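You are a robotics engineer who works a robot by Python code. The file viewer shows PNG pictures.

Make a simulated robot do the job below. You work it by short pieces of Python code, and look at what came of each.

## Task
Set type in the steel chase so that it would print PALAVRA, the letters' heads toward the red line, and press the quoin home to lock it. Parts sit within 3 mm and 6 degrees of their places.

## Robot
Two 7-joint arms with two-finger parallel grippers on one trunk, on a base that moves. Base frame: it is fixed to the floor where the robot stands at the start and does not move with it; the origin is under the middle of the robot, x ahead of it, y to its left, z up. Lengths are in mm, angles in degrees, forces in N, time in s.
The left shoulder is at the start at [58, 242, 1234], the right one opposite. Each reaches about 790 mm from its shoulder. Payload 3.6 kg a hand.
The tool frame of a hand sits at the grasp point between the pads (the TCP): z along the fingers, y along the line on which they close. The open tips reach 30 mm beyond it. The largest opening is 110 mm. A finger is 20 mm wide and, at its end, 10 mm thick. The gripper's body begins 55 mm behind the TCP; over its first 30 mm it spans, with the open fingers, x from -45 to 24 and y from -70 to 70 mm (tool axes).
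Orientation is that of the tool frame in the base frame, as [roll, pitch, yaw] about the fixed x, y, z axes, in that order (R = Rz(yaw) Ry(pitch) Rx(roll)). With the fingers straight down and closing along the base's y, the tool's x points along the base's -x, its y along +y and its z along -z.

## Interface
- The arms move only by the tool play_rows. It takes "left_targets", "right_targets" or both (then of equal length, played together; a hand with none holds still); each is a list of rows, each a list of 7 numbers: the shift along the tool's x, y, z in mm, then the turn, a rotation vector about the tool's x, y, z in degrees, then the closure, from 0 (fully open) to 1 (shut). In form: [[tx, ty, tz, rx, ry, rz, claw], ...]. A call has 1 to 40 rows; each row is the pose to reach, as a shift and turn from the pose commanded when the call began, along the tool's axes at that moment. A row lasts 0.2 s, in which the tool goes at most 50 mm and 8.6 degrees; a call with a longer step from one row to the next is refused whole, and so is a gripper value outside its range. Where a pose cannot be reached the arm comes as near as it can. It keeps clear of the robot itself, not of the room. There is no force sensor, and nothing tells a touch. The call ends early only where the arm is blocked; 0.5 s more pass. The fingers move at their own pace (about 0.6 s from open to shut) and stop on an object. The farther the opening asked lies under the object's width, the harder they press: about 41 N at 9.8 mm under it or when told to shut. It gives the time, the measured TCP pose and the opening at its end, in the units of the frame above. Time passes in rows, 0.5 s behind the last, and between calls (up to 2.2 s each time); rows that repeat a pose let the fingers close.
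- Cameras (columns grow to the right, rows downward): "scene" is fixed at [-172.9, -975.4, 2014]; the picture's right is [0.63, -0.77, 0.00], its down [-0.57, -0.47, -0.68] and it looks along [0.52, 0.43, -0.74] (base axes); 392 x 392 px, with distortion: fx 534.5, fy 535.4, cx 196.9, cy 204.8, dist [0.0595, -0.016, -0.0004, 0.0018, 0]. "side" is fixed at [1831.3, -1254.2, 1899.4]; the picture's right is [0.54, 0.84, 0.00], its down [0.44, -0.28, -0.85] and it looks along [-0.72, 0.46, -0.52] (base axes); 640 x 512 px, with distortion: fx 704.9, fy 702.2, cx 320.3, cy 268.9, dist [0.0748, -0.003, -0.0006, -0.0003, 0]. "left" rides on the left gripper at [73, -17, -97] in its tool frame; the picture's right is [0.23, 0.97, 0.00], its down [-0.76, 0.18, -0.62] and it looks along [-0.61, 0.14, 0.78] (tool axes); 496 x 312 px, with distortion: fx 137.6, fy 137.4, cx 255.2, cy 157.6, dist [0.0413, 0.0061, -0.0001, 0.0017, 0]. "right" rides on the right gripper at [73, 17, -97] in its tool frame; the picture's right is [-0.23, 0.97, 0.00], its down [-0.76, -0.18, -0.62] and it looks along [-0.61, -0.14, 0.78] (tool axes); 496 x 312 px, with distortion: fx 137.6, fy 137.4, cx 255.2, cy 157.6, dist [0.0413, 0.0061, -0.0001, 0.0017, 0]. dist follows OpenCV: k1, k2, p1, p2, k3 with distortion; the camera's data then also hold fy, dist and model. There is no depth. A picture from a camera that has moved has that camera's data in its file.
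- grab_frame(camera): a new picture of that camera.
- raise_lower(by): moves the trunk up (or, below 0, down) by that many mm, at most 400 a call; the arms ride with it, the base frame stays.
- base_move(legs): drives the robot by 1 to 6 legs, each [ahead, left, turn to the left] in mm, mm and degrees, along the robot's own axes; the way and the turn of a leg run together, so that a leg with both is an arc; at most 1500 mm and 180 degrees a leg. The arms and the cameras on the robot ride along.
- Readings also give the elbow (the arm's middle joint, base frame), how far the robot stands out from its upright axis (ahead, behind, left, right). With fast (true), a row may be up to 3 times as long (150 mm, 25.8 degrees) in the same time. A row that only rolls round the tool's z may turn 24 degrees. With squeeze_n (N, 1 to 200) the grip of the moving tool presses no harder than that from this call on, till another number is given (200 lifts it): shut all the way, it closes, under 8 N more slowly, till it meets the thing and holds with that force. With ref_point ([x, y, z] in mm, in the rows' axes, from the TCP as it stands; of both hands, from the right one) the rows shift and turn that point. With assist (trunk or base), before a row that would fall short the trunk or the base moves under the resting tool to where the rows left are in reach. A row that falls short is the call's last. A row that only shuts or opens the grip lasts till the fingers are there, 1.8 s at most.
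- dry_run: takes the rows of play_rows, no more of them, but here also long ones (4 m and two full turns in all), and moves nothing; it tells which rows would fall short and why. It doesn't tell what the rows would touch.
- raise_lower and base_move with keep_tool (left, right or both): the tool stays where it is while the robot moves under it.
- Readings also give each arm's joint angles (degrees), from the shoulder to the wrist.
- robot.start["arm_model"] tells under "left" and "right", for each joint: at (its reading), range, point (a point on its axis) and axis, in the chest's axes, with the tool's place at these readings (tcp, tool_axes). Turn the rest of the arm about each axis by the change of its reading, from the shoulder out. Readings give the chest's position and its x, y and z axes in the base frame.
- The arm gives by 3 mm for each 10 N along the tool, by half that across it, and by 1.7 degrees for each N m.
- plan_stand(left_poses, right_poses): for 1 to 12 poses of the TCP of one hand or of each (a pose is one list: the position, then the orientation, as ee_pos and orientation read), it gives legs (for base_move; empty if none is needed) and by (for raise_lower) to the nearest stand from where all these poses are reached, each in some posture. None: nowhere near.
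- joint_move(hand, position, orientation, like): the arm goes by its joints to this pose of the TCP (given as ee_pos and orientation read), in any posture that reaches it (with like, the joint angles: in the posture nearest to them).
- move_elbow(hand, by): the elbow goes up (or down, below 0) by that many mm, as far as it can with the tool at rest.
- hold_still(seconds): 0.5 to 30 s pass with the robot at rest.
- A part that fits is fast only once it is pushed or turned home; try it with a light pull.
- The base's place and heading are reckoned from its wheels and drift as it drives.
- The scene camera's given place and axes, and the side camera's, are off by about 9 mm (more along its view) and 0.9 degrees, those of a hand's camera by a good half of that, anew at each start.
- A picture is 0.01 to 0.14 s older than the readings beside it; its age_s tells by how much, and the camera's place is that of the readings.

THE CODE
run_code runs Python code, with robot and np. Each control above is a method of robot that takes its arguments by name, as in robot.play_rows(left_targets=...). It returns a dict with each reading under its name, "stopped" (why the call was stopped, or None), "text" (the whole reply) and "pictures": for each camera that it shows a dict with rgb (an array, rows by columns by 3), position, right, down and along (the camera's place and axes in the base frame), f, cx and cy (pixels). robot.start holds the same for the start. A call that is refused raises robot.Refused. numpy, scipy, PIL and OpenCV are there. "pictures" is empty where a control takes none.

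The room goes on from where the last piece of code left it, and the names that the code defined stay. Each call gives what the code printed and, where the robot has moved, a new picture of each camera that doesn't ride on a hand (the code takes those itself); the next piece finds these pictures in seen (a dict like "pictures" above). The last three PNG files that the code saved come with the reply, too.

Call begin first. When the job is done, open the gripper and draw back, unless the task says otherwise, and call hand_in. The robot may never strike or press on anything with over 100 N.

Request:
begin()

```text
The code runs in /workdir/runs/start0.
time: 0.0
left_ee_pos: [342.6, -62.8, 1171.0]
left_orientation: [179.9, 0.0, -180.0]
left_width: 110.0
left_joint angles: [123.5, 2.6, -93.3, 98.9, 148.3, -101.5, 125.7]
left_elbow: [336.6, 227.3, 1377.4]
right_ee_pos: [339.2, -458.1, 1170.1]
right_orientation: [-179.9, 0.0, -180.0]
right_width: 110.2
right_joint angles: [50.4, 87.2, -18.1, 114.2, 163.7, -153.0, 91.9]
right_elbow: [93.6, -556.6, 1237.6]
trunk travel left (down, up): [-349.0, 414.0]
robot x, y, heading: [-0.6, 0.6, -0.1]
stands out: [416.0, 270.0, 301.0, 617.0]
chest position: [39.1, 0.2, 1234.8]
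chest axes: [[0.9942, 0.0, -0.1076], [0.0, 1.0, 0.0002], [0.1076, -0.0002, 0.9942]]
at 0 s; pictures: scene, side
```

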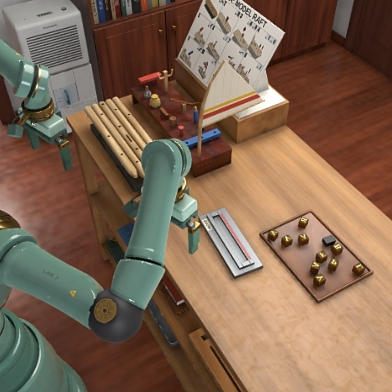

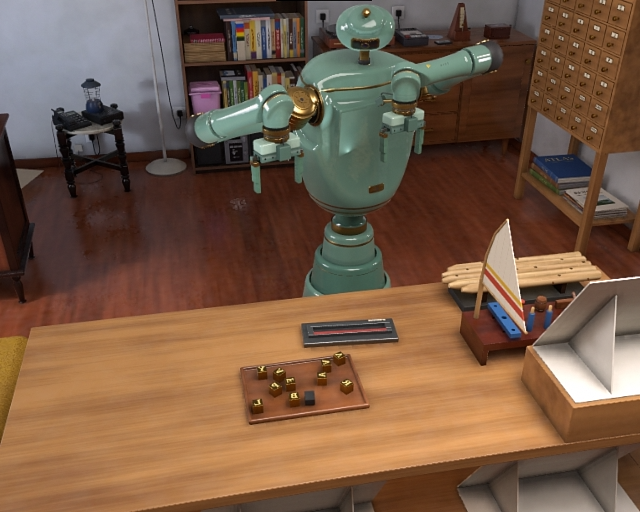

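```python
from PIL import Image
import cv2
print(robot.start.keys())
print(robot.start['arm_model'])
for k,v in robot.start['pictures'].items():
    print(k,{a:b for a,b in v.items() if a!='rgb'})
def save(img,name,scale=1,crop=None):
    if crop is not None:
        x0,y0,x1,y1=crop; img=img[y0:y1,x0:x1]
    im=Image.fromarray(np.ascontiguousarray(img))
    if scale!=1: im=im.resize((int(im.width*scale),int(im.height*scale)),Image.LANCZOS)
    im.save(name)
P=robot.start['pictures']
save(P['scene']['rgb'],'a.png',5,(180,180,392,320))
save(P['side']['rgb'],'b.png',6,(230,300,410,430))
r=robot.grab_frame(camera='right')
print(r['text']); print({a:b for a,b in r['pictures']['right'].items() if a!='rgb'})
save(r['pictures']['right']['rgb'],'c.png',2)
```

```text
dict_keys(['stopped', 'text', 'time', 'left_ee_pos', 'left_orientation', 'left_width', 'left_joint angles', 'left_elbow', 'right_ee_pos', 'right_orientation', 'right_width', 'right_joint angles', 'right_elbow', 'trunk travel left (down, up)', 'robot x, y, heading', 'stands out', 'chest position', 'chest axes', 'pictures', 'arm_model'])
{'left': {'at': [123.46, 2.57, -93.25, 98.9, 148.27, -101.55, 125.68], 'range': [[-66.0, 170.0], [-23.0, 147.0], [-147.0, 147.0], [2.0, 144.0], [-164.0, 164.0], [-164.0, 164.0], [-172.0, 172.0]], 'point': [[19.5, 174.0, 0.2], [19.5, 242.0, 0.2], [97.5, 246.2, 51.7], [281.4, 227.0, 171.4], [300.1, 132.3, 177.3], [288.2, -62.0, 156.3], [294.1, -62.0, 101.6]], 'axis': [[0.0, -1.0, 0.0002], [-0.5517, 0.0002, 0.8341], [-0.8332, -0.045, -0.5511], [0.5486, 0.0564, -0.8341], [0.061, 0.9924, 0.1073], [-0.7533, 0.5048, 0.4216], [-0.1075, 0.0, 0.9942]], 'slides': [False, False, False, False, False, False, False], 'tcp': [308.6, -62.0, -32.6], 'tool_axes': [[-0.9942, -0.0003, -0.1075], [-0.0003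, 1.0, 0.0], [0.1075, 0.0, -0.9942]]}, 'right': {'at': [50.44, 87.19, -18.09, 114.22, 163.7, -152.96, 91.95], 'range': [[-66.0, 170.0], [-23.0, 147.0], [-147.0, 147.0], [2.0, 144.0], [-164.0, 164.0], [-164.0, 164.0], [-172.0, 172.0]], 'point': [[19.5, -173.4, 0.3], [19.5, -241.4, 0.3], [23.0, -334.9, -2.6], [55.9, -552.6, 6.3], [136.5, -539.9, 58.0], [284.2, -456.9, 156.2], [290.2, -457.0, 101.5]], 'axis': [[0.0, -1.0, 0.0002], [-0.6365, -0.0002, -0.7713], [0.0377, -0.9988, -0.0309], [-0.5347, -0.0463, 0.8438], [0.7544, 0.4238, 0.5013], [0.9142, 0.0307, -0.404], [0.1078, -0.0016, -0.9942]], 'slides': [False, False, False, False, False, False, False], 'tcp': [304.7, -457.2, -32.7], 'tool_axes': [[-0.9942, -0.0023, -0.1078], [-0.0021, 1.0, -0.0019], [0.1078, -0.0016, -0.9942]]}}
scene {'position': array([-172.9, -975.4, 2014. ]), 'right': array([ 0.6324, -0.7746,  0.    ]), 'down': array([-0.5708, -0.466 , -0.6761]), 'along': array([ 0.5237,  0.4275, -0.7368]), 'f': 534.5, 'cx': 196.9, 'cy': 204.8, 'fy': 535.4, 'dist': array([ 0.0595, -0.016 , -0.0004,  0.0018,  0.    ]), 'model': 'radial', 'age_s': 0.09}
right {'position': array([ 266.1, -440.3, 1265.9]), 'right': array([ 0.2248,  0.9744, -0.0019]), 'down': array([ 0.7636, -0.1749,  0.6215]), 'along': array([ 0.6054, -0.1413, -0.7833]), 'f': 137.6, 'cx': 255.2, 'cy': 157.6, 'fy': 137.4, 'dist': array([ 0.0413,  0.0061, -0.0001,  0.0017,  0.    ]), 'model': 'radial', 'age_s': 0.035}
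left {'position': array([ 270.2,  -80.2, 1266.7]), 'right': array([-0.2269,  0.9739,  0.001 ]), 'down': array([0.7621, 0.1769, 0.6229]), 'along': array([ 0.6065,  0.1421, -0.7823]), 'f': 137.6, 'cx': 255.2, 'cy': 157.6, 'fy': 137.4, 'dist': array([ 0.0413,  0.0061, -0.0001,  0.0017,  0.    ]), 'model': 'radial', 'age_s': 0.039}
side {'position': array([ 1831.3, -1254.2,  1899.4]), 'right': array([0.5364, 0.8439, 0.    ]), 'down': array([ 0.4405, -0.28  , -0.8529]), 'along': array([-0.7198,  0.4576, -0.522 ]), 'f': 704.9, 'cx': 320.3, 'cy': 268.9, 'fy': 702.2, 'dist': array([ 0.0748, -0.003 , -0.0006, -0.0003,  0.    ]), 'model': 'radial', 'age_s': 0.072}
taken
{'position': array([ 266.1, -440.3, 1265.9]), 'right': array([ 0.2248,  0.9744, -0.0019]), 'down': array([ 0.7636, -0.1749,  0.6215]), 'along': array([ 0.6054, -0.1413, -0.7833]), 'f': 137.6, 'cx': 255.2, 'cy': 157.6, 'fy': 137.4, 'dist': array([ 0.0413,  0.0061, -0.0001,  0.0017,  0.    ]), 'model': 'radial', 'age_s': 0.035}
at 0 s; pictures: a.png, b.png, c.png
```

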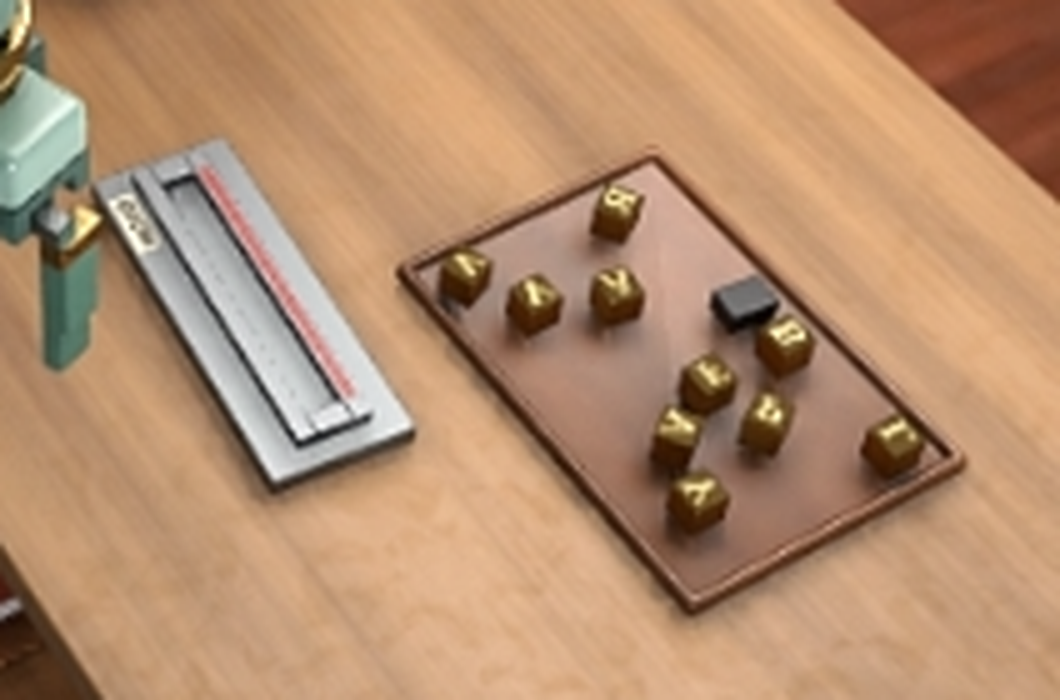

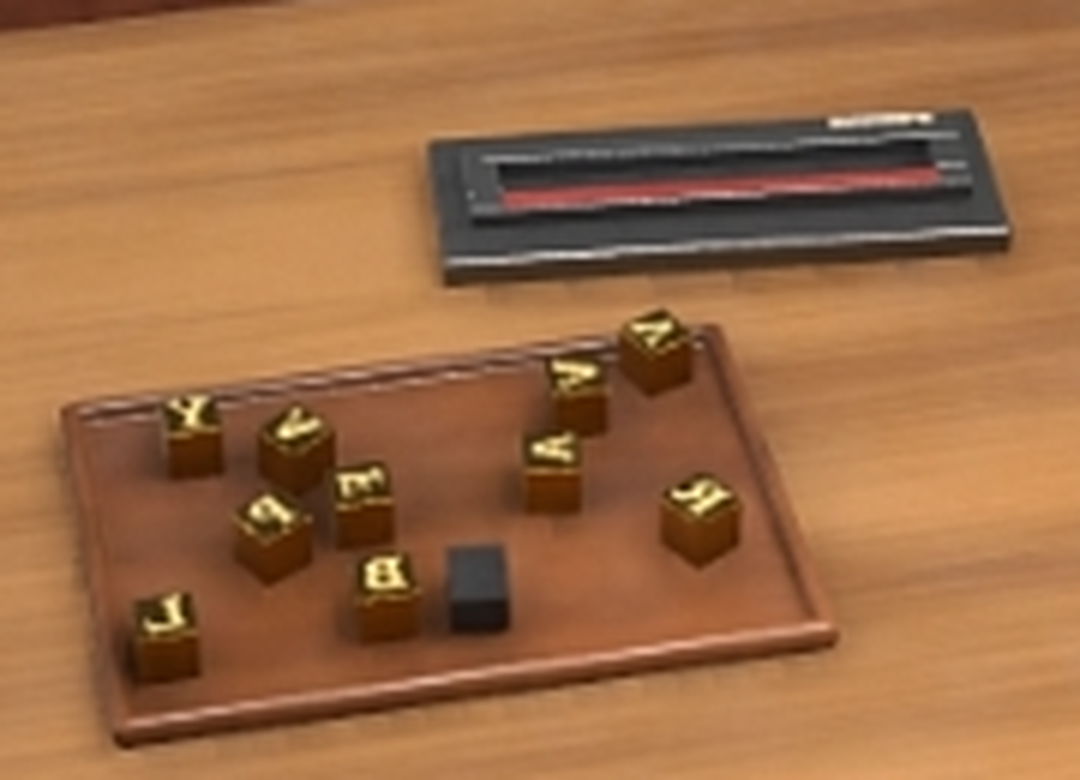

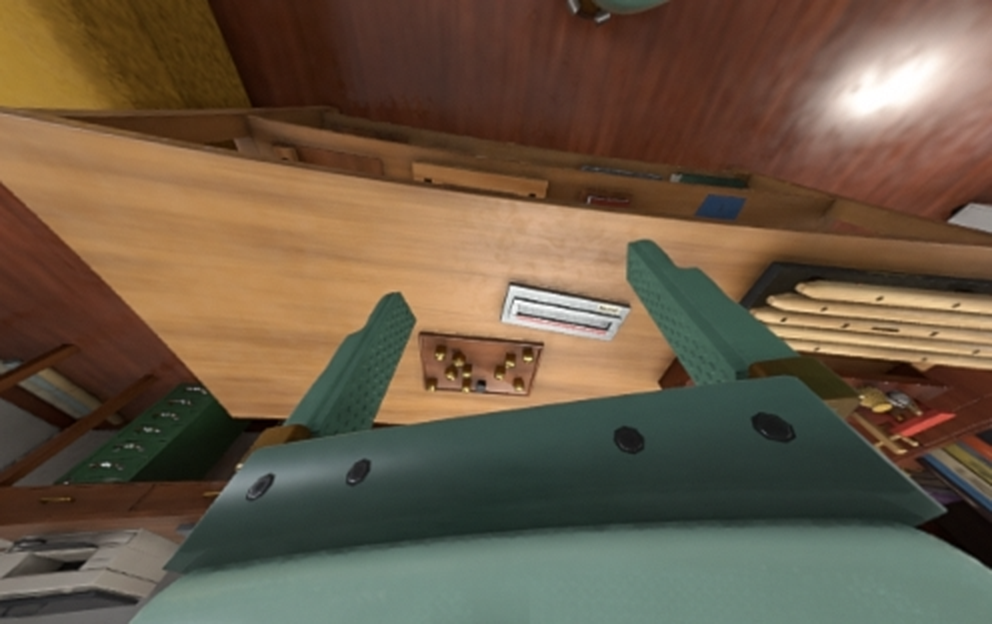

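```python
from scipy.spatial.transform import Rotation as Rot
from scipy.optimize import least_squares
def K(c): return np.array([[c['f'],0,c['cx']],[0,c.get('fy',c['f']),c['cy']],[0,0,1.]])
def Rc(c): return np.array([c['right'],c['down'],c['along']]).T
def ray(c,uv):
    p=cv2.undistortPointsIter(np.array(uv,float).reshape(-1,1,2),K(c),np.array(c['dist']),None,None,(3,100,1e-9)).reshape(-1,2)
    d=np.c_[p,np.ones(len(p))]@Rc(c).T
    return d/np.linalg.norm(d,axis=1,keepdims=True)
def proj(c,X):
    X=np.array(X,float).reshape(-1,3)
    q=(X-c['position'])@Rc(c)
    x=q[:,0]/q[:,2]; y=q[:,1]/q[:,2]
    k1,k2,p1,p2,k3=c['dist']; r2=x*x+y*y
    s=1+k1*r2+k2*r2*r2+k3*r2**3
    xd=x*s+2*p1*x*y+p2*(r2+2*x*x); yd=y*s+p1*(r2+2*y*y)+2*p2*x*y
    return np.c_[c['f']*xd+c['cx'],c.get('fy',c['f'])*yd+c['cy']]
def onz(c,uv,z):
    d=ray(c,uv); t=(z-c['position'][2])/d[:,2]
    return c['position']+d*t[:,None]
def tri(obs):
    A=np.zeros((3,3));b=np.zeros(3)
    for c,uv in obs:
        d=ray(c,uv)[0]; M=np.eye(3)-np.outer(d,d); A+=M; b+=M@c['position']
    X=np.linalg.solve(A,b)
    return X,[np.round(proj(c,X)[0]-uv,1) for c,uv in obs]
np.set_printoptions(precision=1,suppress=True,linewidth=150)
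sc=lambda x,y:(180+x/5-.5,180+y/5-.5)
sd=lambda x,y:(230+x/6-.5,300+y/6-.5)
rh=lambda x,y:(x/2-.5,y/2-.5)
R0=r['pictures']['right']
pts={'chase nl':((95,185),(975,110),(630,306)),'chase fl':((222,140),(1010,230),(612,339)),'chase fr':((415,430),(445,262),(501,319)),'chase nr':((273,485),(430,143),(511,283)),
'tray nl':((398,272),(718,325),(544,343)),'tray fl':((655,153),(836,628),(529,394)),'tray fr':((965,460),(118,735),(419,394)),'tray nr':((692,605),(63,408),(420,333))}
for k,(a,b,c) in pts.items():
    print(k,tri([(P['scene'],sc(*a)),(P['side'],sd(*b)),(R0,rh(*c))]),tri([(P['scene'],sc(*a)),(P['side'],sd(*b))])[0])
```

```text
chase nl (array([ 650.5, -289.4,  810.4]), [array([-5.1, -3.7]), array([-3.1,  3.4]), array([-2. ,  1.2])]) [ 654.  -296.4  814.7]
chase fl (array([ 729.2, -328.1,  812.5]), [array([-4.4, -4.1]), array([-2.2,  2.9]), array([-2.4,  0.2])]) [ 730.3 -335.1  814.7]
chase fr (array([ 621.1, -547.1,  814.2]), [array([-4.1, -3.4]), array([-4.4,  3.3]), array([-0.3,  0.7])]) [ 622.8 -549.   817.1]
chase nr (array([ 542.2, -507. ,  811.5]), [array([-4.4, -3.2]), array([-4.2,  3.2]), array([-0.3,  1.1])]) [ 545.1 -509.3  815. ]
tray nl (array([ 713.5, -471.5,  809.7]), [array([-4., -4.]), array([-4. ,  3.7]), array([-0.8,  0.4])]) [ 714.3 -474.7  812.2]
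tray fl (array([ 888.1, -539.4,  812.8]), [array([-3.7, -4.2]), array([-4.8,  4. ]), array([-0.6,  0.1])]) [ 887.9 -541.6  814. ]
tray fr (array([ 794.7, -797.1,  826.8]), [array([-0.4, -4.8]), array([-8.4,  0.6]), array([ 2.1, -1.5])]) [ 794.2 -790.6  816.4]
tray nr (array([ 618. , -725.2,  816.4]), [array([-3.7, -3.1]), array([-5.6,  2.4]), array([0.6, 0.5])]) [ 620.2 -724.4  817. ]
at 0 s; pictures: none, as the robot has not moved
```

```python
print(onz(P['side'],[(32,328),(300,298),(443,283)],803))
print(onz(P['scene'],[(68,118),(236,391)],803))
print(onz(R0,[rh(0,112),rh(500,198),rh(990,245)],803))
print('sail top',tri([(P['scene'],(219,58)),(P['side'],(506,220))]))
save(P['scene']['rgb'],'a.png',3)
save(P['side']['rgb'],'b.png',2)
save(P['left']['rgb'],'c.png',2)
print(robot.plan_stand(right_poses=[[635,-418,830,180,0,155],[795,-700,830,180,0,155],[820,-560,830,180,0,155]]))
```

```text
[[  167.7 -1081.2   803. ]
 [  420.8  -424.6   803. ]
 [  574.9   -36.9   803. ]]
[[ 722.1  353.7  803. ]
 [ 291.8 -712.7  803. ]]
[[  172.3 -1063.9   803. ]
 [  385.4  -487.5   803. ]
 [  652.6   250.5   803. ]]
sail top (array([ 892.7, -183.1, 1183.7]), [array([-0.6, -1.6]), array([-1.4,  1.7])])
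{'stopped': None, 'text': 'legs: [[150.0, -300.0, 0.0], [0.0, 0.0, 15.0]]\nby: -200.0', 'legs': [[150.0, -300.0, 0.0], [0.0, 0.0, 15.0]], 'by': -200.0, 'pictures': {}}
at 0 s; pictures: scene, side, a.png, b.png, c.png
```

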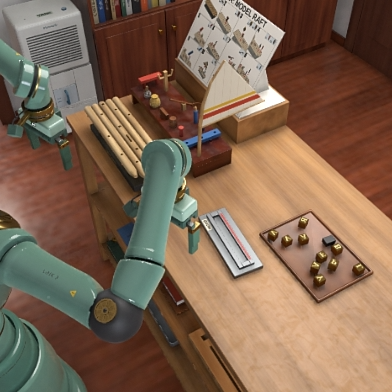

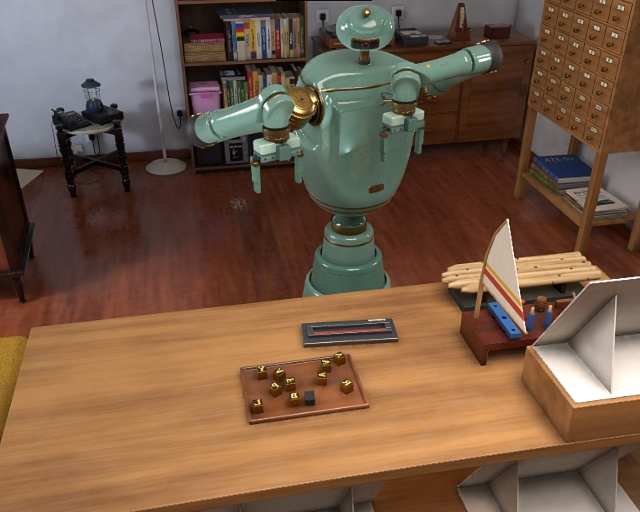

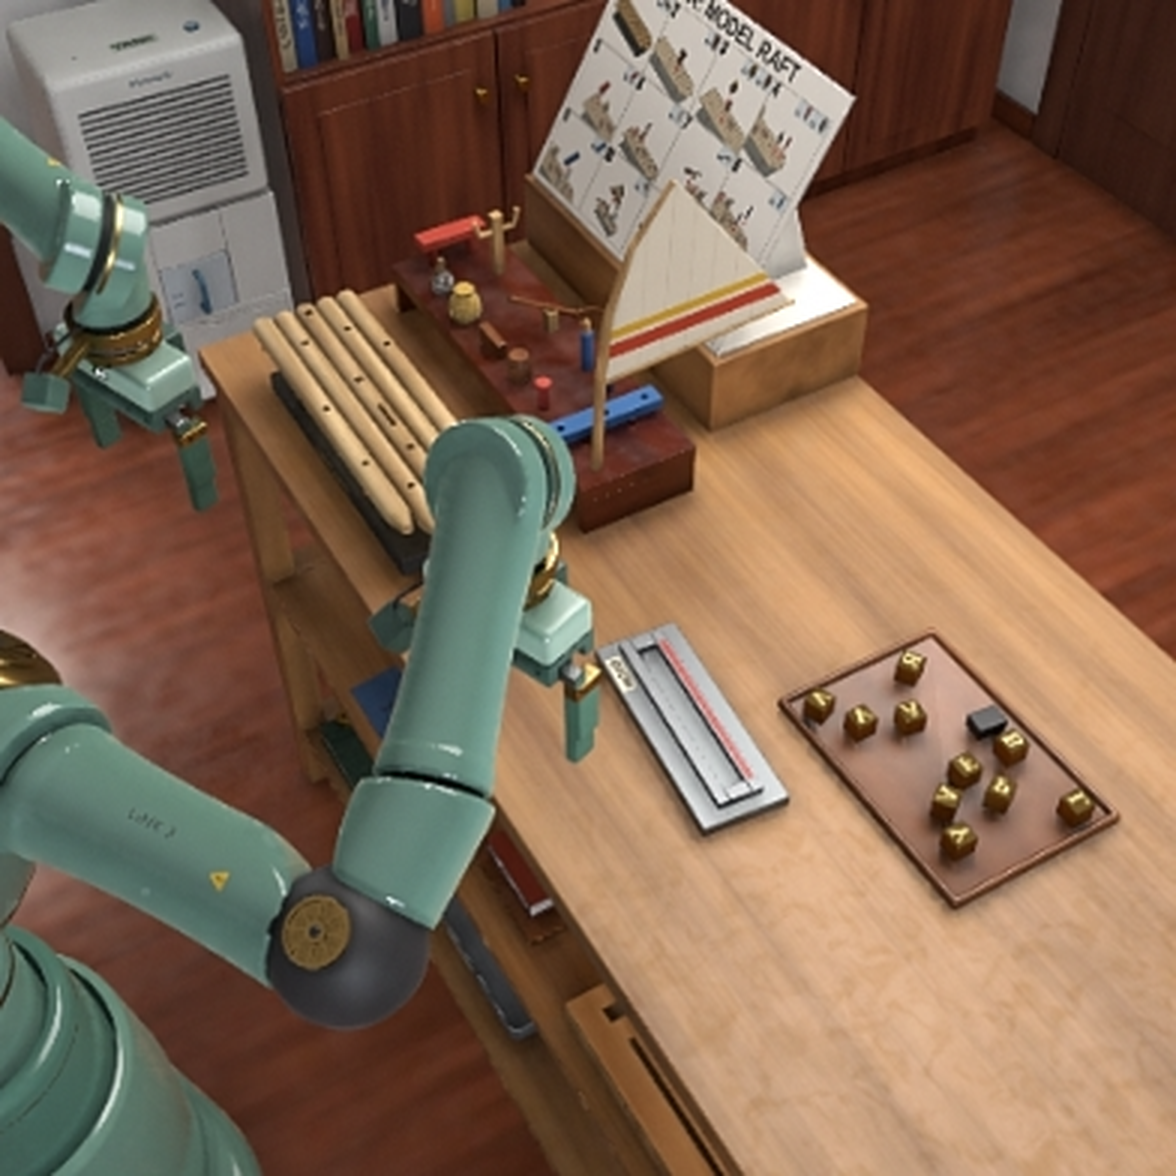

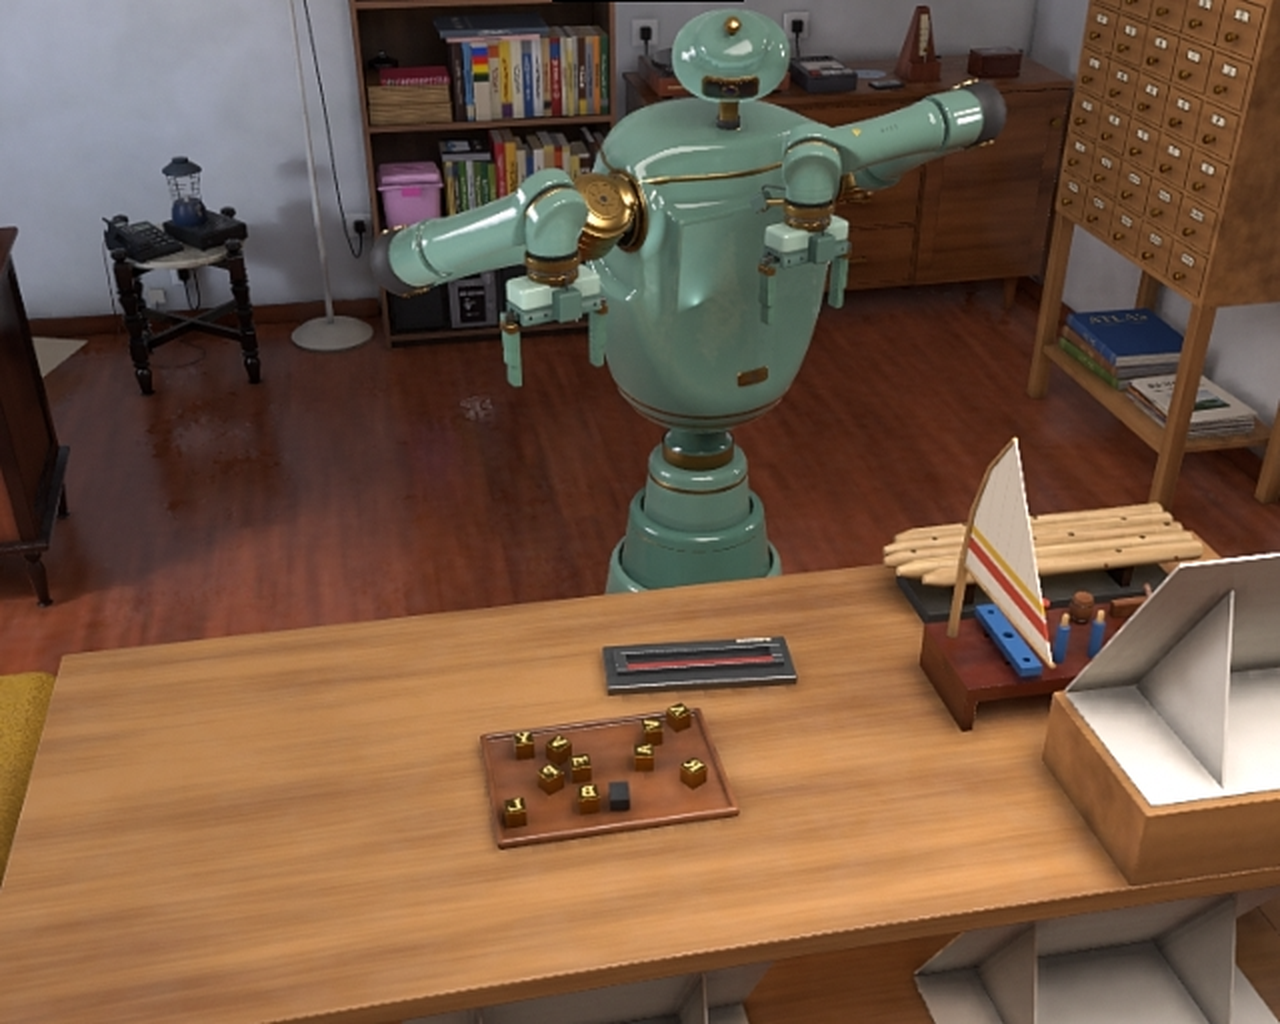

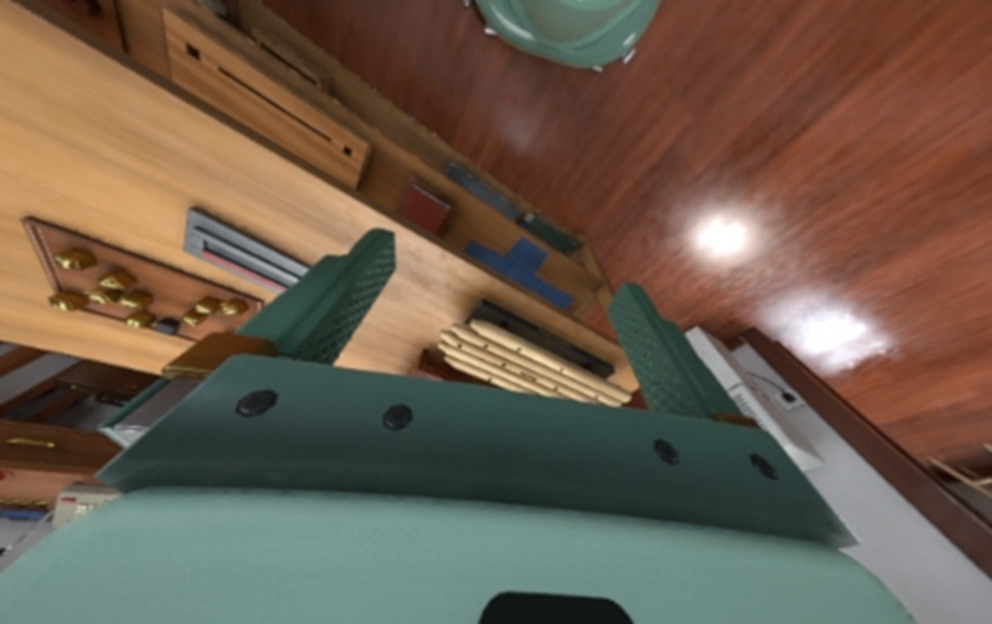

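```python
for z in (0,60,150):
    print(z,onz(P['left'],[rh(480,15),rh(530,55),rh(598,68),rh(630,57),rh(660,5)],z))
r=robot.raise_lower(by=-150)
print(r['text'])
```

```text
0 [[ 126.7 -212.5    0. ]
 [ 172.   -40.5    0. ]
 [ 152.1  189.6    0. ]
 [ 107.5  280.1    0. ]
 [  -5.8  310.3    0. ]]
60 [[ 133.5 -206.2   60. ]
 [ 176.6  -42.4   60. ]
 [ 157.7  176.9   60. ]
 [ 115.2  263.    60. ]
 [   7.3  291.8   60. ]]
150 [[ 143.7 -196.8  150. ]
 [ 183.6  -45.2  150. ]
 [ 166.1  157.7  150. ]
 [ 126.8  237.4  150. ]
 [  26.9  264.1  150. ]]
time: 2.4
left_ee_pos: [343.0, -62.4, 1020.4]
left_orientation: [179.9, 0.0, 180.0]
left_width: 110.0
left_joint angles: [144.6, 1.0, -99.0, 107.0, 152.9, -87.1, 122.3]
left_elbow: [353.6, 220.8, 1279.5]
right_ee_pos: [338.3, -456.8, 1020.6]
right_orientation: [-179.9, -0.1, -180.0]
right_width: 110.2
right_joint angles: [42.3, 125.1, -23.8, 122.5, 149.9, -97.0, 43.7]
right_elbow: [56.6, -506.9, 1246.3]
trunk travel left (down, up): [-199.0, 564.0]
robot x, y, heading: [-0.6, 0.6, -0.1]
stands out: [424.0, 270.0, 298.0, 576.0]
chest position: [91.3, -0.8, 1085.1]
chest axes: [[0.9675, 0.0, -0.253], [0.0, 1.0, 0.0002], [0.253, -0.0002, 0.9675]]
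at 2 s; pictures: scene, side
```

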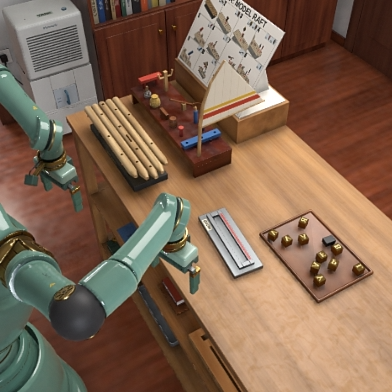

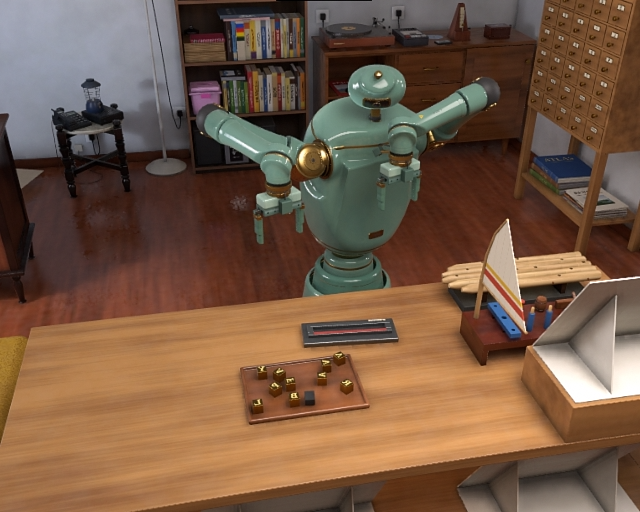

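```python
S={'last':r}
def upd(r):
    if 'right_ee_pos' in r: S['last']=r
    if r.get('stopped'): print('STOPPED:',r['stopped'])
    return r
def pose(h='right'):
    r=S['last']; return np.array(r[h+'_ee_pos'],float),Rot.from_euler('xyz',r[h+'_orientation'],degrees=True)
G={'left':0.,'right':0.}
def Rdown(yaw,tilt=0):
    # yaw 0: fingers down, closing along base y, camera on the robot's side ; tilt: about the closing axis
    return Rot.from_euler('z',yaw,degrees=True)*Rot.from_euler('xyz',[180,0,180],degrees=True)*Rot.from_euler('y',tilt,degrees=True)
def mkrows(h,wps,step=40,astep=8,g=None):
    p0,R0=pose(h); g=G[h] if g is None else g
    rows=[];pp,Rp=p0,R0
    for p,R in wps:
        p=np.array(p,float); R=Rp if R is None else R
        rv=(Rp.inv()*R).as_rotvec()
        n=int(max(1,np.ceil(np.linalg.norm(p-pp)/step),np.ceil(np.degrees(np.linalg.norm(rv))/astep)))
        for i in range(1,n+1):
            t=i/n; pi=pp+(p-pp)*t; Ri=Rp*Rot.from_rotvec(rv*t)
            rows.append([*R0.inv().apply(pi-p0),*np.degrees((R0.inv()*Ri).as_rotvec()),g])
        pp,Rp=p,R
    return [[float(x) for x in row] for row in rows]
def st(h='right'):
    r=S['last']; print(h,'t',r['time'],r[h+'_ee_pos'],r[h+'_orientation'],'w',r[h+'_width'],'q',r[h+'_joint angles'],'elb',r[h+'_elbow'],'chest',r['chest position'])
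def move(h,wps,step=40,astep=8,g=None,quiet=False,**kw):
    if g is not None: G[h]=g
    rows=mkrows(h,wps,step,astep)
    r=upd(robot.play_rows(**{h+'_targets':rows},**kw))
    if not quiet: st(h)
    return r
def dry(h,wps,**kw):
    return robot.dry_run(**{h+'_targets':mkrows(h,wps,**kw)})['text']
print(dry('left',[([330,230,1020],Rdown(0))]))
r=move('left',[([330,230,1020],Rdown(0))])
print(r['text'])
r=upd(robot.base_move(legs=[[170,-170,0]]))
print(r['text'])
```

```text
every row is in reach
left t 4.7 [329.3, 229.3, 1018.9] [-179.7, 0.0, 179.9] w 110.0 q [153.4, 61.6, -110.0, 141.5, 156.1, -106.4, 109.0] elb [233.3, 499.7, 1202.0] chest [90.9, 0.6, 1085.5]
time: 4.7
left_ee_pos: [329.3, 229.3, 1018.9]
left_orientation: [-179.7, 0.0, 179.9]
left_width: 110.0
left_joint angles: [153.4, 61.6, -110.0, 141.5, 156.1, -106.4, 109.0]
left_elbow: [233.3, 499.7, 1202.0]
right_ee_pos: [339.1, -457.6, 1020.4]
right_orientation: [-179.9, -0.3, -179.9]
right_width: 110.2
right_joint angles: [42.2, 125.0, -23.8, 122.5, 149.9, -97.1, 43.8]
right_elbow: [57.5, -506.1, 1244.0]
left joints allow a turn about the tool's z of: [300.0, -70.0]
trunk travel left (down, up): [-199.0, 564.0]
robot x, y, heading: [-0.6, 0.5, -0.1]
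stands out: [399.0, 270.0, 570.0, 577.0]
chest position: [90.9, 0.6, 1085.5]
chest axes: [[0.9673, 0.0, -0.2537], [0.0, 1.0, 0.0001], [0.2537, -0.0001, 0.9673]]
time: 7.4
left_ee_pos: [498.5, 58.5, 1017.9]
left_orientation: [-179.8, -0.1, 179.8]
left_width: 110.0
left_joint angles: [153.3, 61.5, -110.0, 141.5, 156.0, -106.4, 109.0]
left_elbow: [401.4, 332.4, 1201.6]
right_ee_pos: [506.8, -629.5, 1019.1]
right_orientation: [-179.9, -0.3, -180.0]
right_width: 110.2
right_joint angles: [42.2, 125.0, -23.8, 122.6, 149.8, -97.0, 43.8]
right_elbow: [223.2, -676.4, 1246.1]
trunk travel left (down, up): [-198.0, 565.0]
robot x, y, heading: [167.2, -166.8, 0.1]
stands out: [400.0, 281.0, 570.0, 577.0]
chest position: [260.4, -171.0, 1085.4]
chest axes: [[0.9672, -0.0023, -0.254], [0.0025, 1.0, 0.0002], [0.254, -0.0008, 0.9672]]
at 7 s; pictures: scene, side
```

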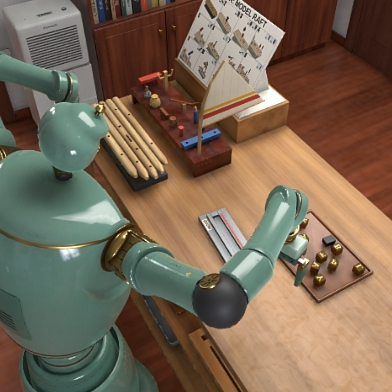

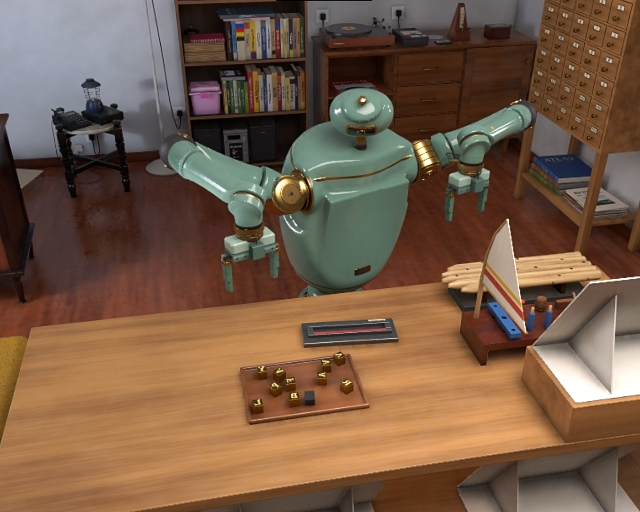

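```python
T0={'Y':((190,413),(698,492)),'a1':((297,425),(678,425)),'E':((362,482),(710,372)),'P':((270,513),(770,410)),'B':((385,573),(788,335)),'L':((165,612),(898,433)),'Q':((478,570),(745,297)),'a2':((552,447),(617,283)),'a3':((575,375),(537,293)),'V':((652,332),(467,266)),'R':((700,495),(620,200))}
for k,(a,b) in T0.items():
    X=tri([(P['side'],sd(*a)),(P['scene'],sc(*b))])[0]
    print(k,X,[dry('right',[([X[0],X[1],830],Rdown(y))],step=300,astep=60)[:90] for y in (-25,)])
print(dry('right',[([635,-418,830],Rdown(-26))],step=300,astep=60))
print(dry('right',[([830,-600,830],Rdown(-26))],step=300,astep=60))
```

```text
Y [ 671.2 -694.3  835.8] ['every row is in reach']
a1 [ 701.9 -663.9  837.2] ['every row is in reach']
E [ 744.3 -659.3  837. ] ['every row is in reach']
P [ 741.4 -697.6  837.8] ['every row is in reach']
B [ 793.9 -679.   837.8] ['every row is in reach']
L [ 769.7 -757.8  839.5] ['every row is in reach']
Q [ 806.7 -646.1  833.1] ['every row is in reach']
a2 [ 766.5 -587.1  837.1] ['every row is in reach']
a3 [ 733.2 -555.2  835.5] ['every row is in reach']
V [ 725.8 -513.4  834.2] ['every row is in reach']
R [ 821.1 -555.5  837.7] ['every row is in reach']
every row is in reach
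every row is in reach
at 7 s; pictures: scene, side
```

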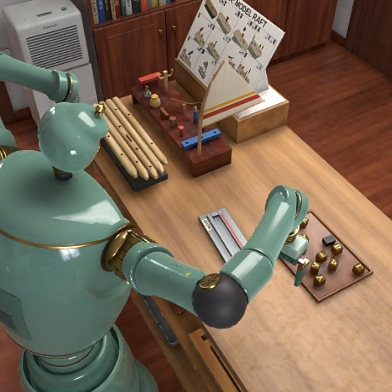

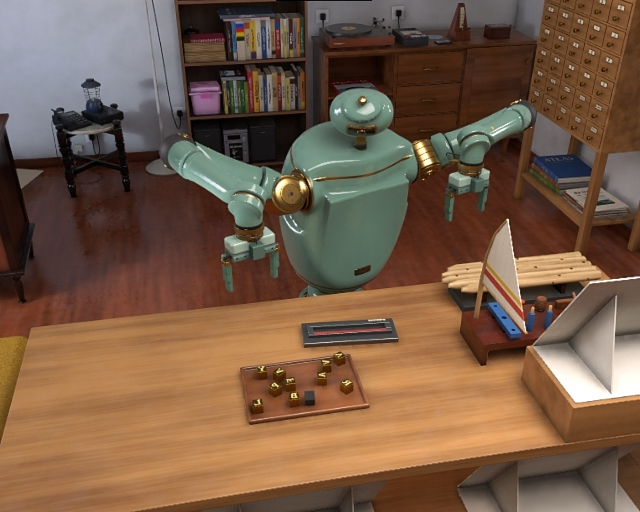

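```python
import pickle
SH=[]
def shot(h='right',tag=''):
    r=robot.grab_frame(camera=h); c=dict(r['pictures'][h]); c['tag']=tag; c['hand']=h
    if h in('left','right'):
        c['p'],c['R']=pose(h); c['w']=S['last'][h+'_width']
    SH.append(c); return c
def ortho(c,ctr,size,z,res=0.25,yaw=0):
    # picture up = direction yaw, picture left = yaw+90
    W,H=int(size[0]/res),int(size[1]/res)
    u=np.array([np.cos(np.radians(yaw)),np.sin(np.radians(yaw))]); v=np.array([-u[1],u[0]])
    jj,ii=np.meshgrid(np.arange(W),np.arange(H))
    xy=np.array(ctr[:2])+((H/2-ii-.5)*res)[...,None]*u+((W/2-jj-.5)*res)[...,None]*v
    X=np.dstack([xy,np.full((H,W),z)]).reshape(-1,3)
    uv=proj(c,X).reshape(H,W,2).astype(np.float32)
    return cv2.remap(c['rgb'],uv[...,0],uv[...,1],cv2.INTER_CUBIC)
move('right',[([645,-423,1000],Rdown(-26)),([645,-423,900],None)])
c=shot(tag='chase0'); save(c['rgb'][::-1,::-1],'a.png',3)
save(ortho(c,(635,-418),(300,140),815,yaw=-26),'b.png')
print(S['last']['text'])
```

```text
right t 9.9 [644.2, -422.2, 900.9] [-179.8, -0.1, 154.0] w 110.2 q [-35.4, 135.0, 41.2, 116.5, 129.2, -74.5, 101.8] elb [472.7, -622.7, 1211.4] chest [261.3, -170.1, 1084.8]
time: 9.9
left_ee_pos: [498.3, 59.0, 1017.9]
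left_orientation: [-179.7, -0.1, 179.8]
left_width: 110.0
left_joint angles: [153.5, 61.5, -109.9, 141.4, 156.2, -106.5, 109.1]
left_elbow: [401.4, 332.4, 1201.6]
right_ee_pos: [644.2, -422.2, 900.9]
right_orientation: [-179.8, -0.1, 154.0]
right_width: 110.2
right_joint angles: [-35.4, 135.0, 41.2, 116.5, 129.2, -74.5, 101.8]
right_elbow: [472.7, -622.7, 1211.4]
right joints allow a turn about the tool's z of: [80.0, -290.0]
trunk travel left (down, up): [-198.0, 565.0]
robot x, y, heading: [167.1, -166.6, 0.1]
stands out: [532.0, 281.0, 570.0, 526.0]
chest position: [261.3, -170.1, 1084.8]
chest axes: [[0.967, -0.0024, -0.2547], [0.0025, 1.0, -0.0001], [0.2547, -0.0005, 0.967]]
at 10 s; pictures: scene, side, a.png, b.png
```

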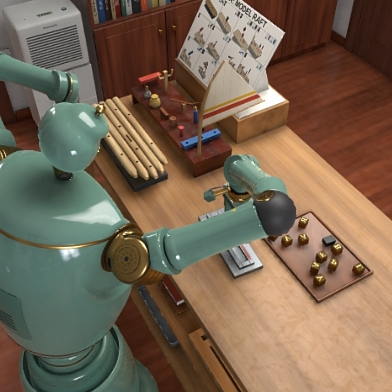

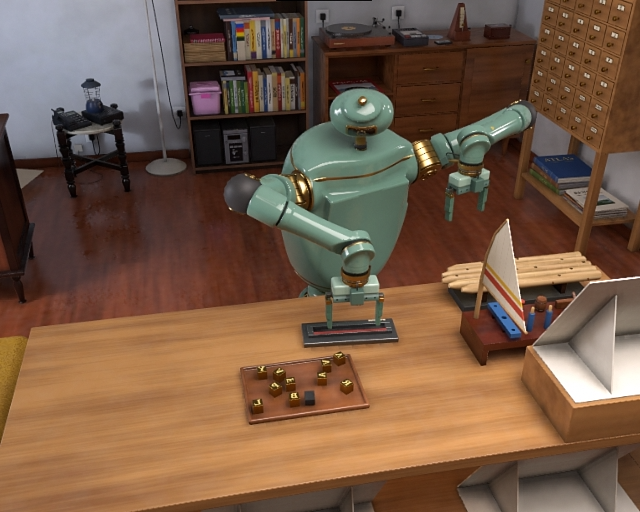

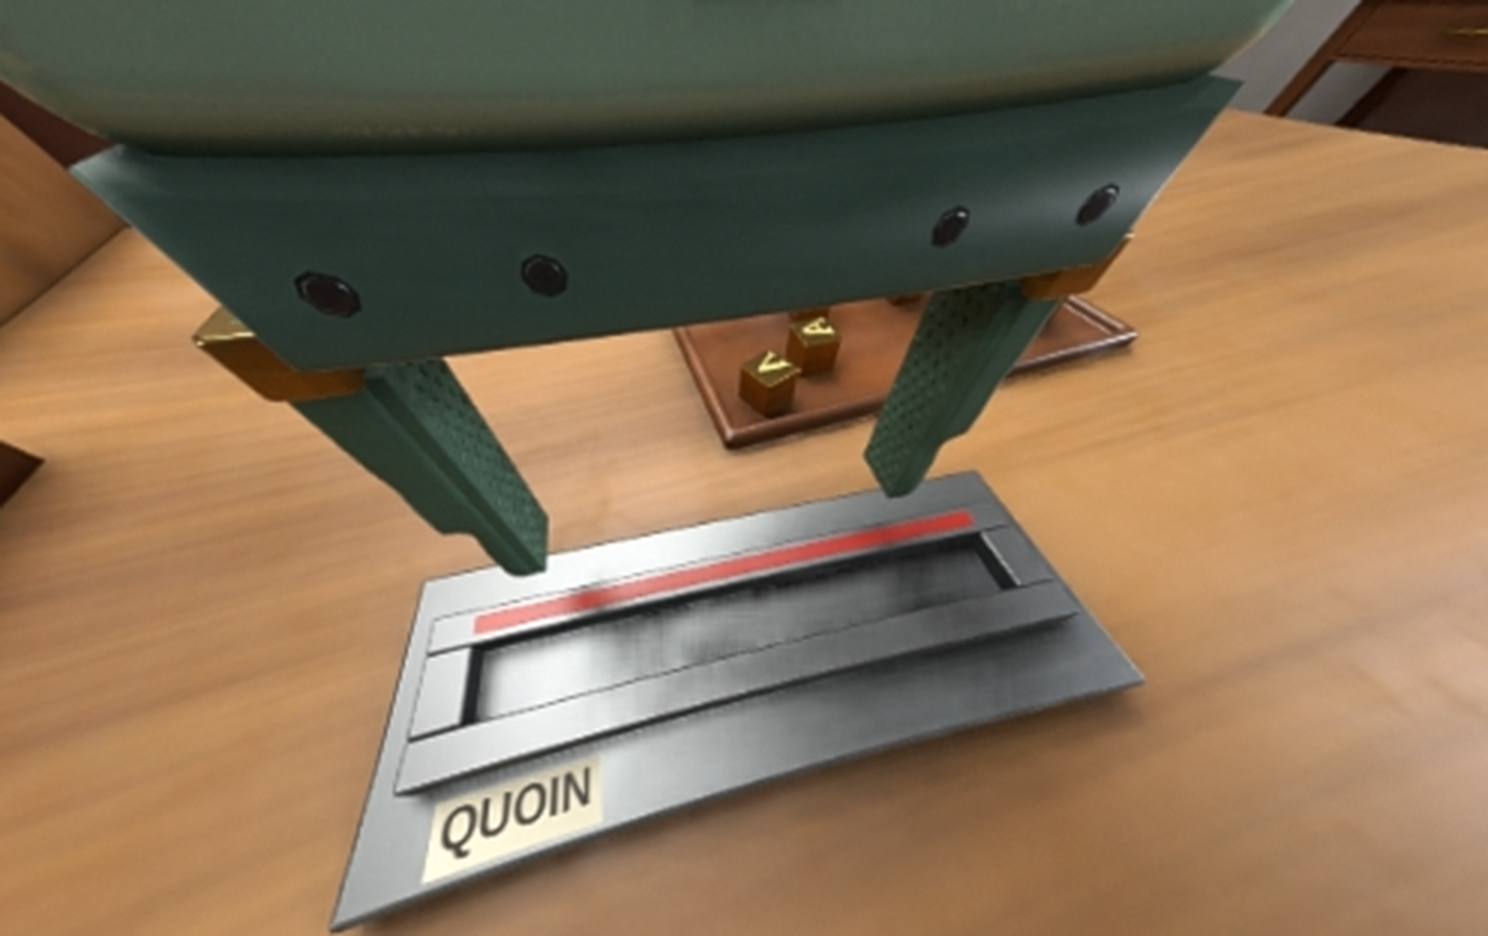

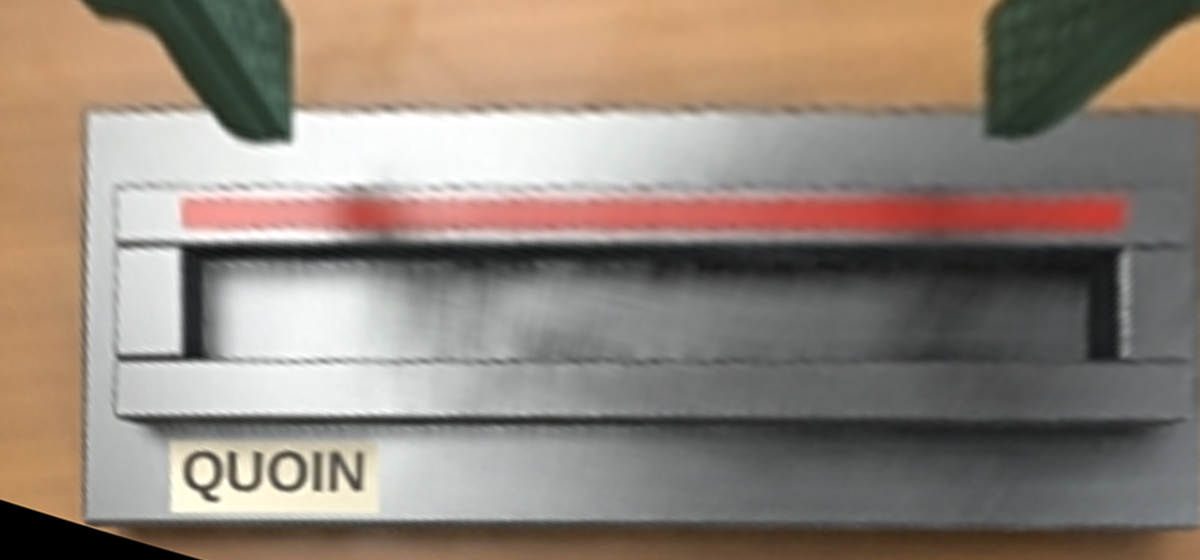

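```python
ims=[]
for p,y in [([635,-418,900],20),([625,-440,890],64),([655,-380,890],64),([635,-418,900],110),([635,-418,900],154)]:
    move('right',[(p,Rdown(y))],astep=8)
    c=shot(tag='chase'); ims.append(c['rgb'])
def grid(ims,n):
    h,w=ims[0].shape[:2]; m=-(-len(ims)//n); o=np.zeros((h*m,w*n,3),np.uint8)
    for i,a in enumerate(ims): o[i//n*h:(i//n+1)*h,i%n*w:(i%n+1)*w]=a
    return o
save(grid([s['rgb'] for s in SH],2),'a.png',1.6)
save(grid([ortho(s,(635,-418),(300,140),830,res=.4,yaw=-26) for s in SH],2),'b.png')
```

```text
right t 11.7 [635.2, -419.1, 900.3] [179.9, 0.2, -160.0] w 110.2 q [-40.6, 130.3, 49.6, 118.8, 127.1, -81.6, 61.9] elb [470.3, -637.6, 1185.2] chest [260.8, -170.6, 1081.9]
right t 13.3 [624.1, -439.9, 889.6] [-179.9, 0.1, -116.1] w 110.2 q [-48.1, 123.5, 55.5, 120.4, 122.9, -87.0, 19.5] elb [456.3, -658.5, 1158.6] chest [258.7, -170.6, 1090.7]
right t 14.3 [656.8, -380.6, 888.5] [179.8, -0.1, -116.0] w 110.2 q [-50.6, 136.7, 58.0, 113.1, 125.7, -83.5, 22.6] elb [502.6, -609.0, 1170.8] chest [258.9, -171.4, 1087.5]
right t 15.9 [634.0, -417.6, 901.7] [-179.9, -0.1, -70.0] w 110.2 q [-50.6, 127.3, 60.6, 118.4, 125.4, -89.6, -23.1] elb [471.0, -644.2, 1159.3] chest [258.4, -170.1, 1090.0]
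right t 17.6 [636.3, -416.7, 899.0] [179.9, -0.1, -26.0] w 110.2 q [-51.0, 127.6, 59.7, 117.9, 124.7, -88.4, -68.0] elb [472.8, -646.5, 1163.4] chest [257.6, -170.9, 1091.7]
at 18 s; pictures: scene, side, a.png, b.png
```

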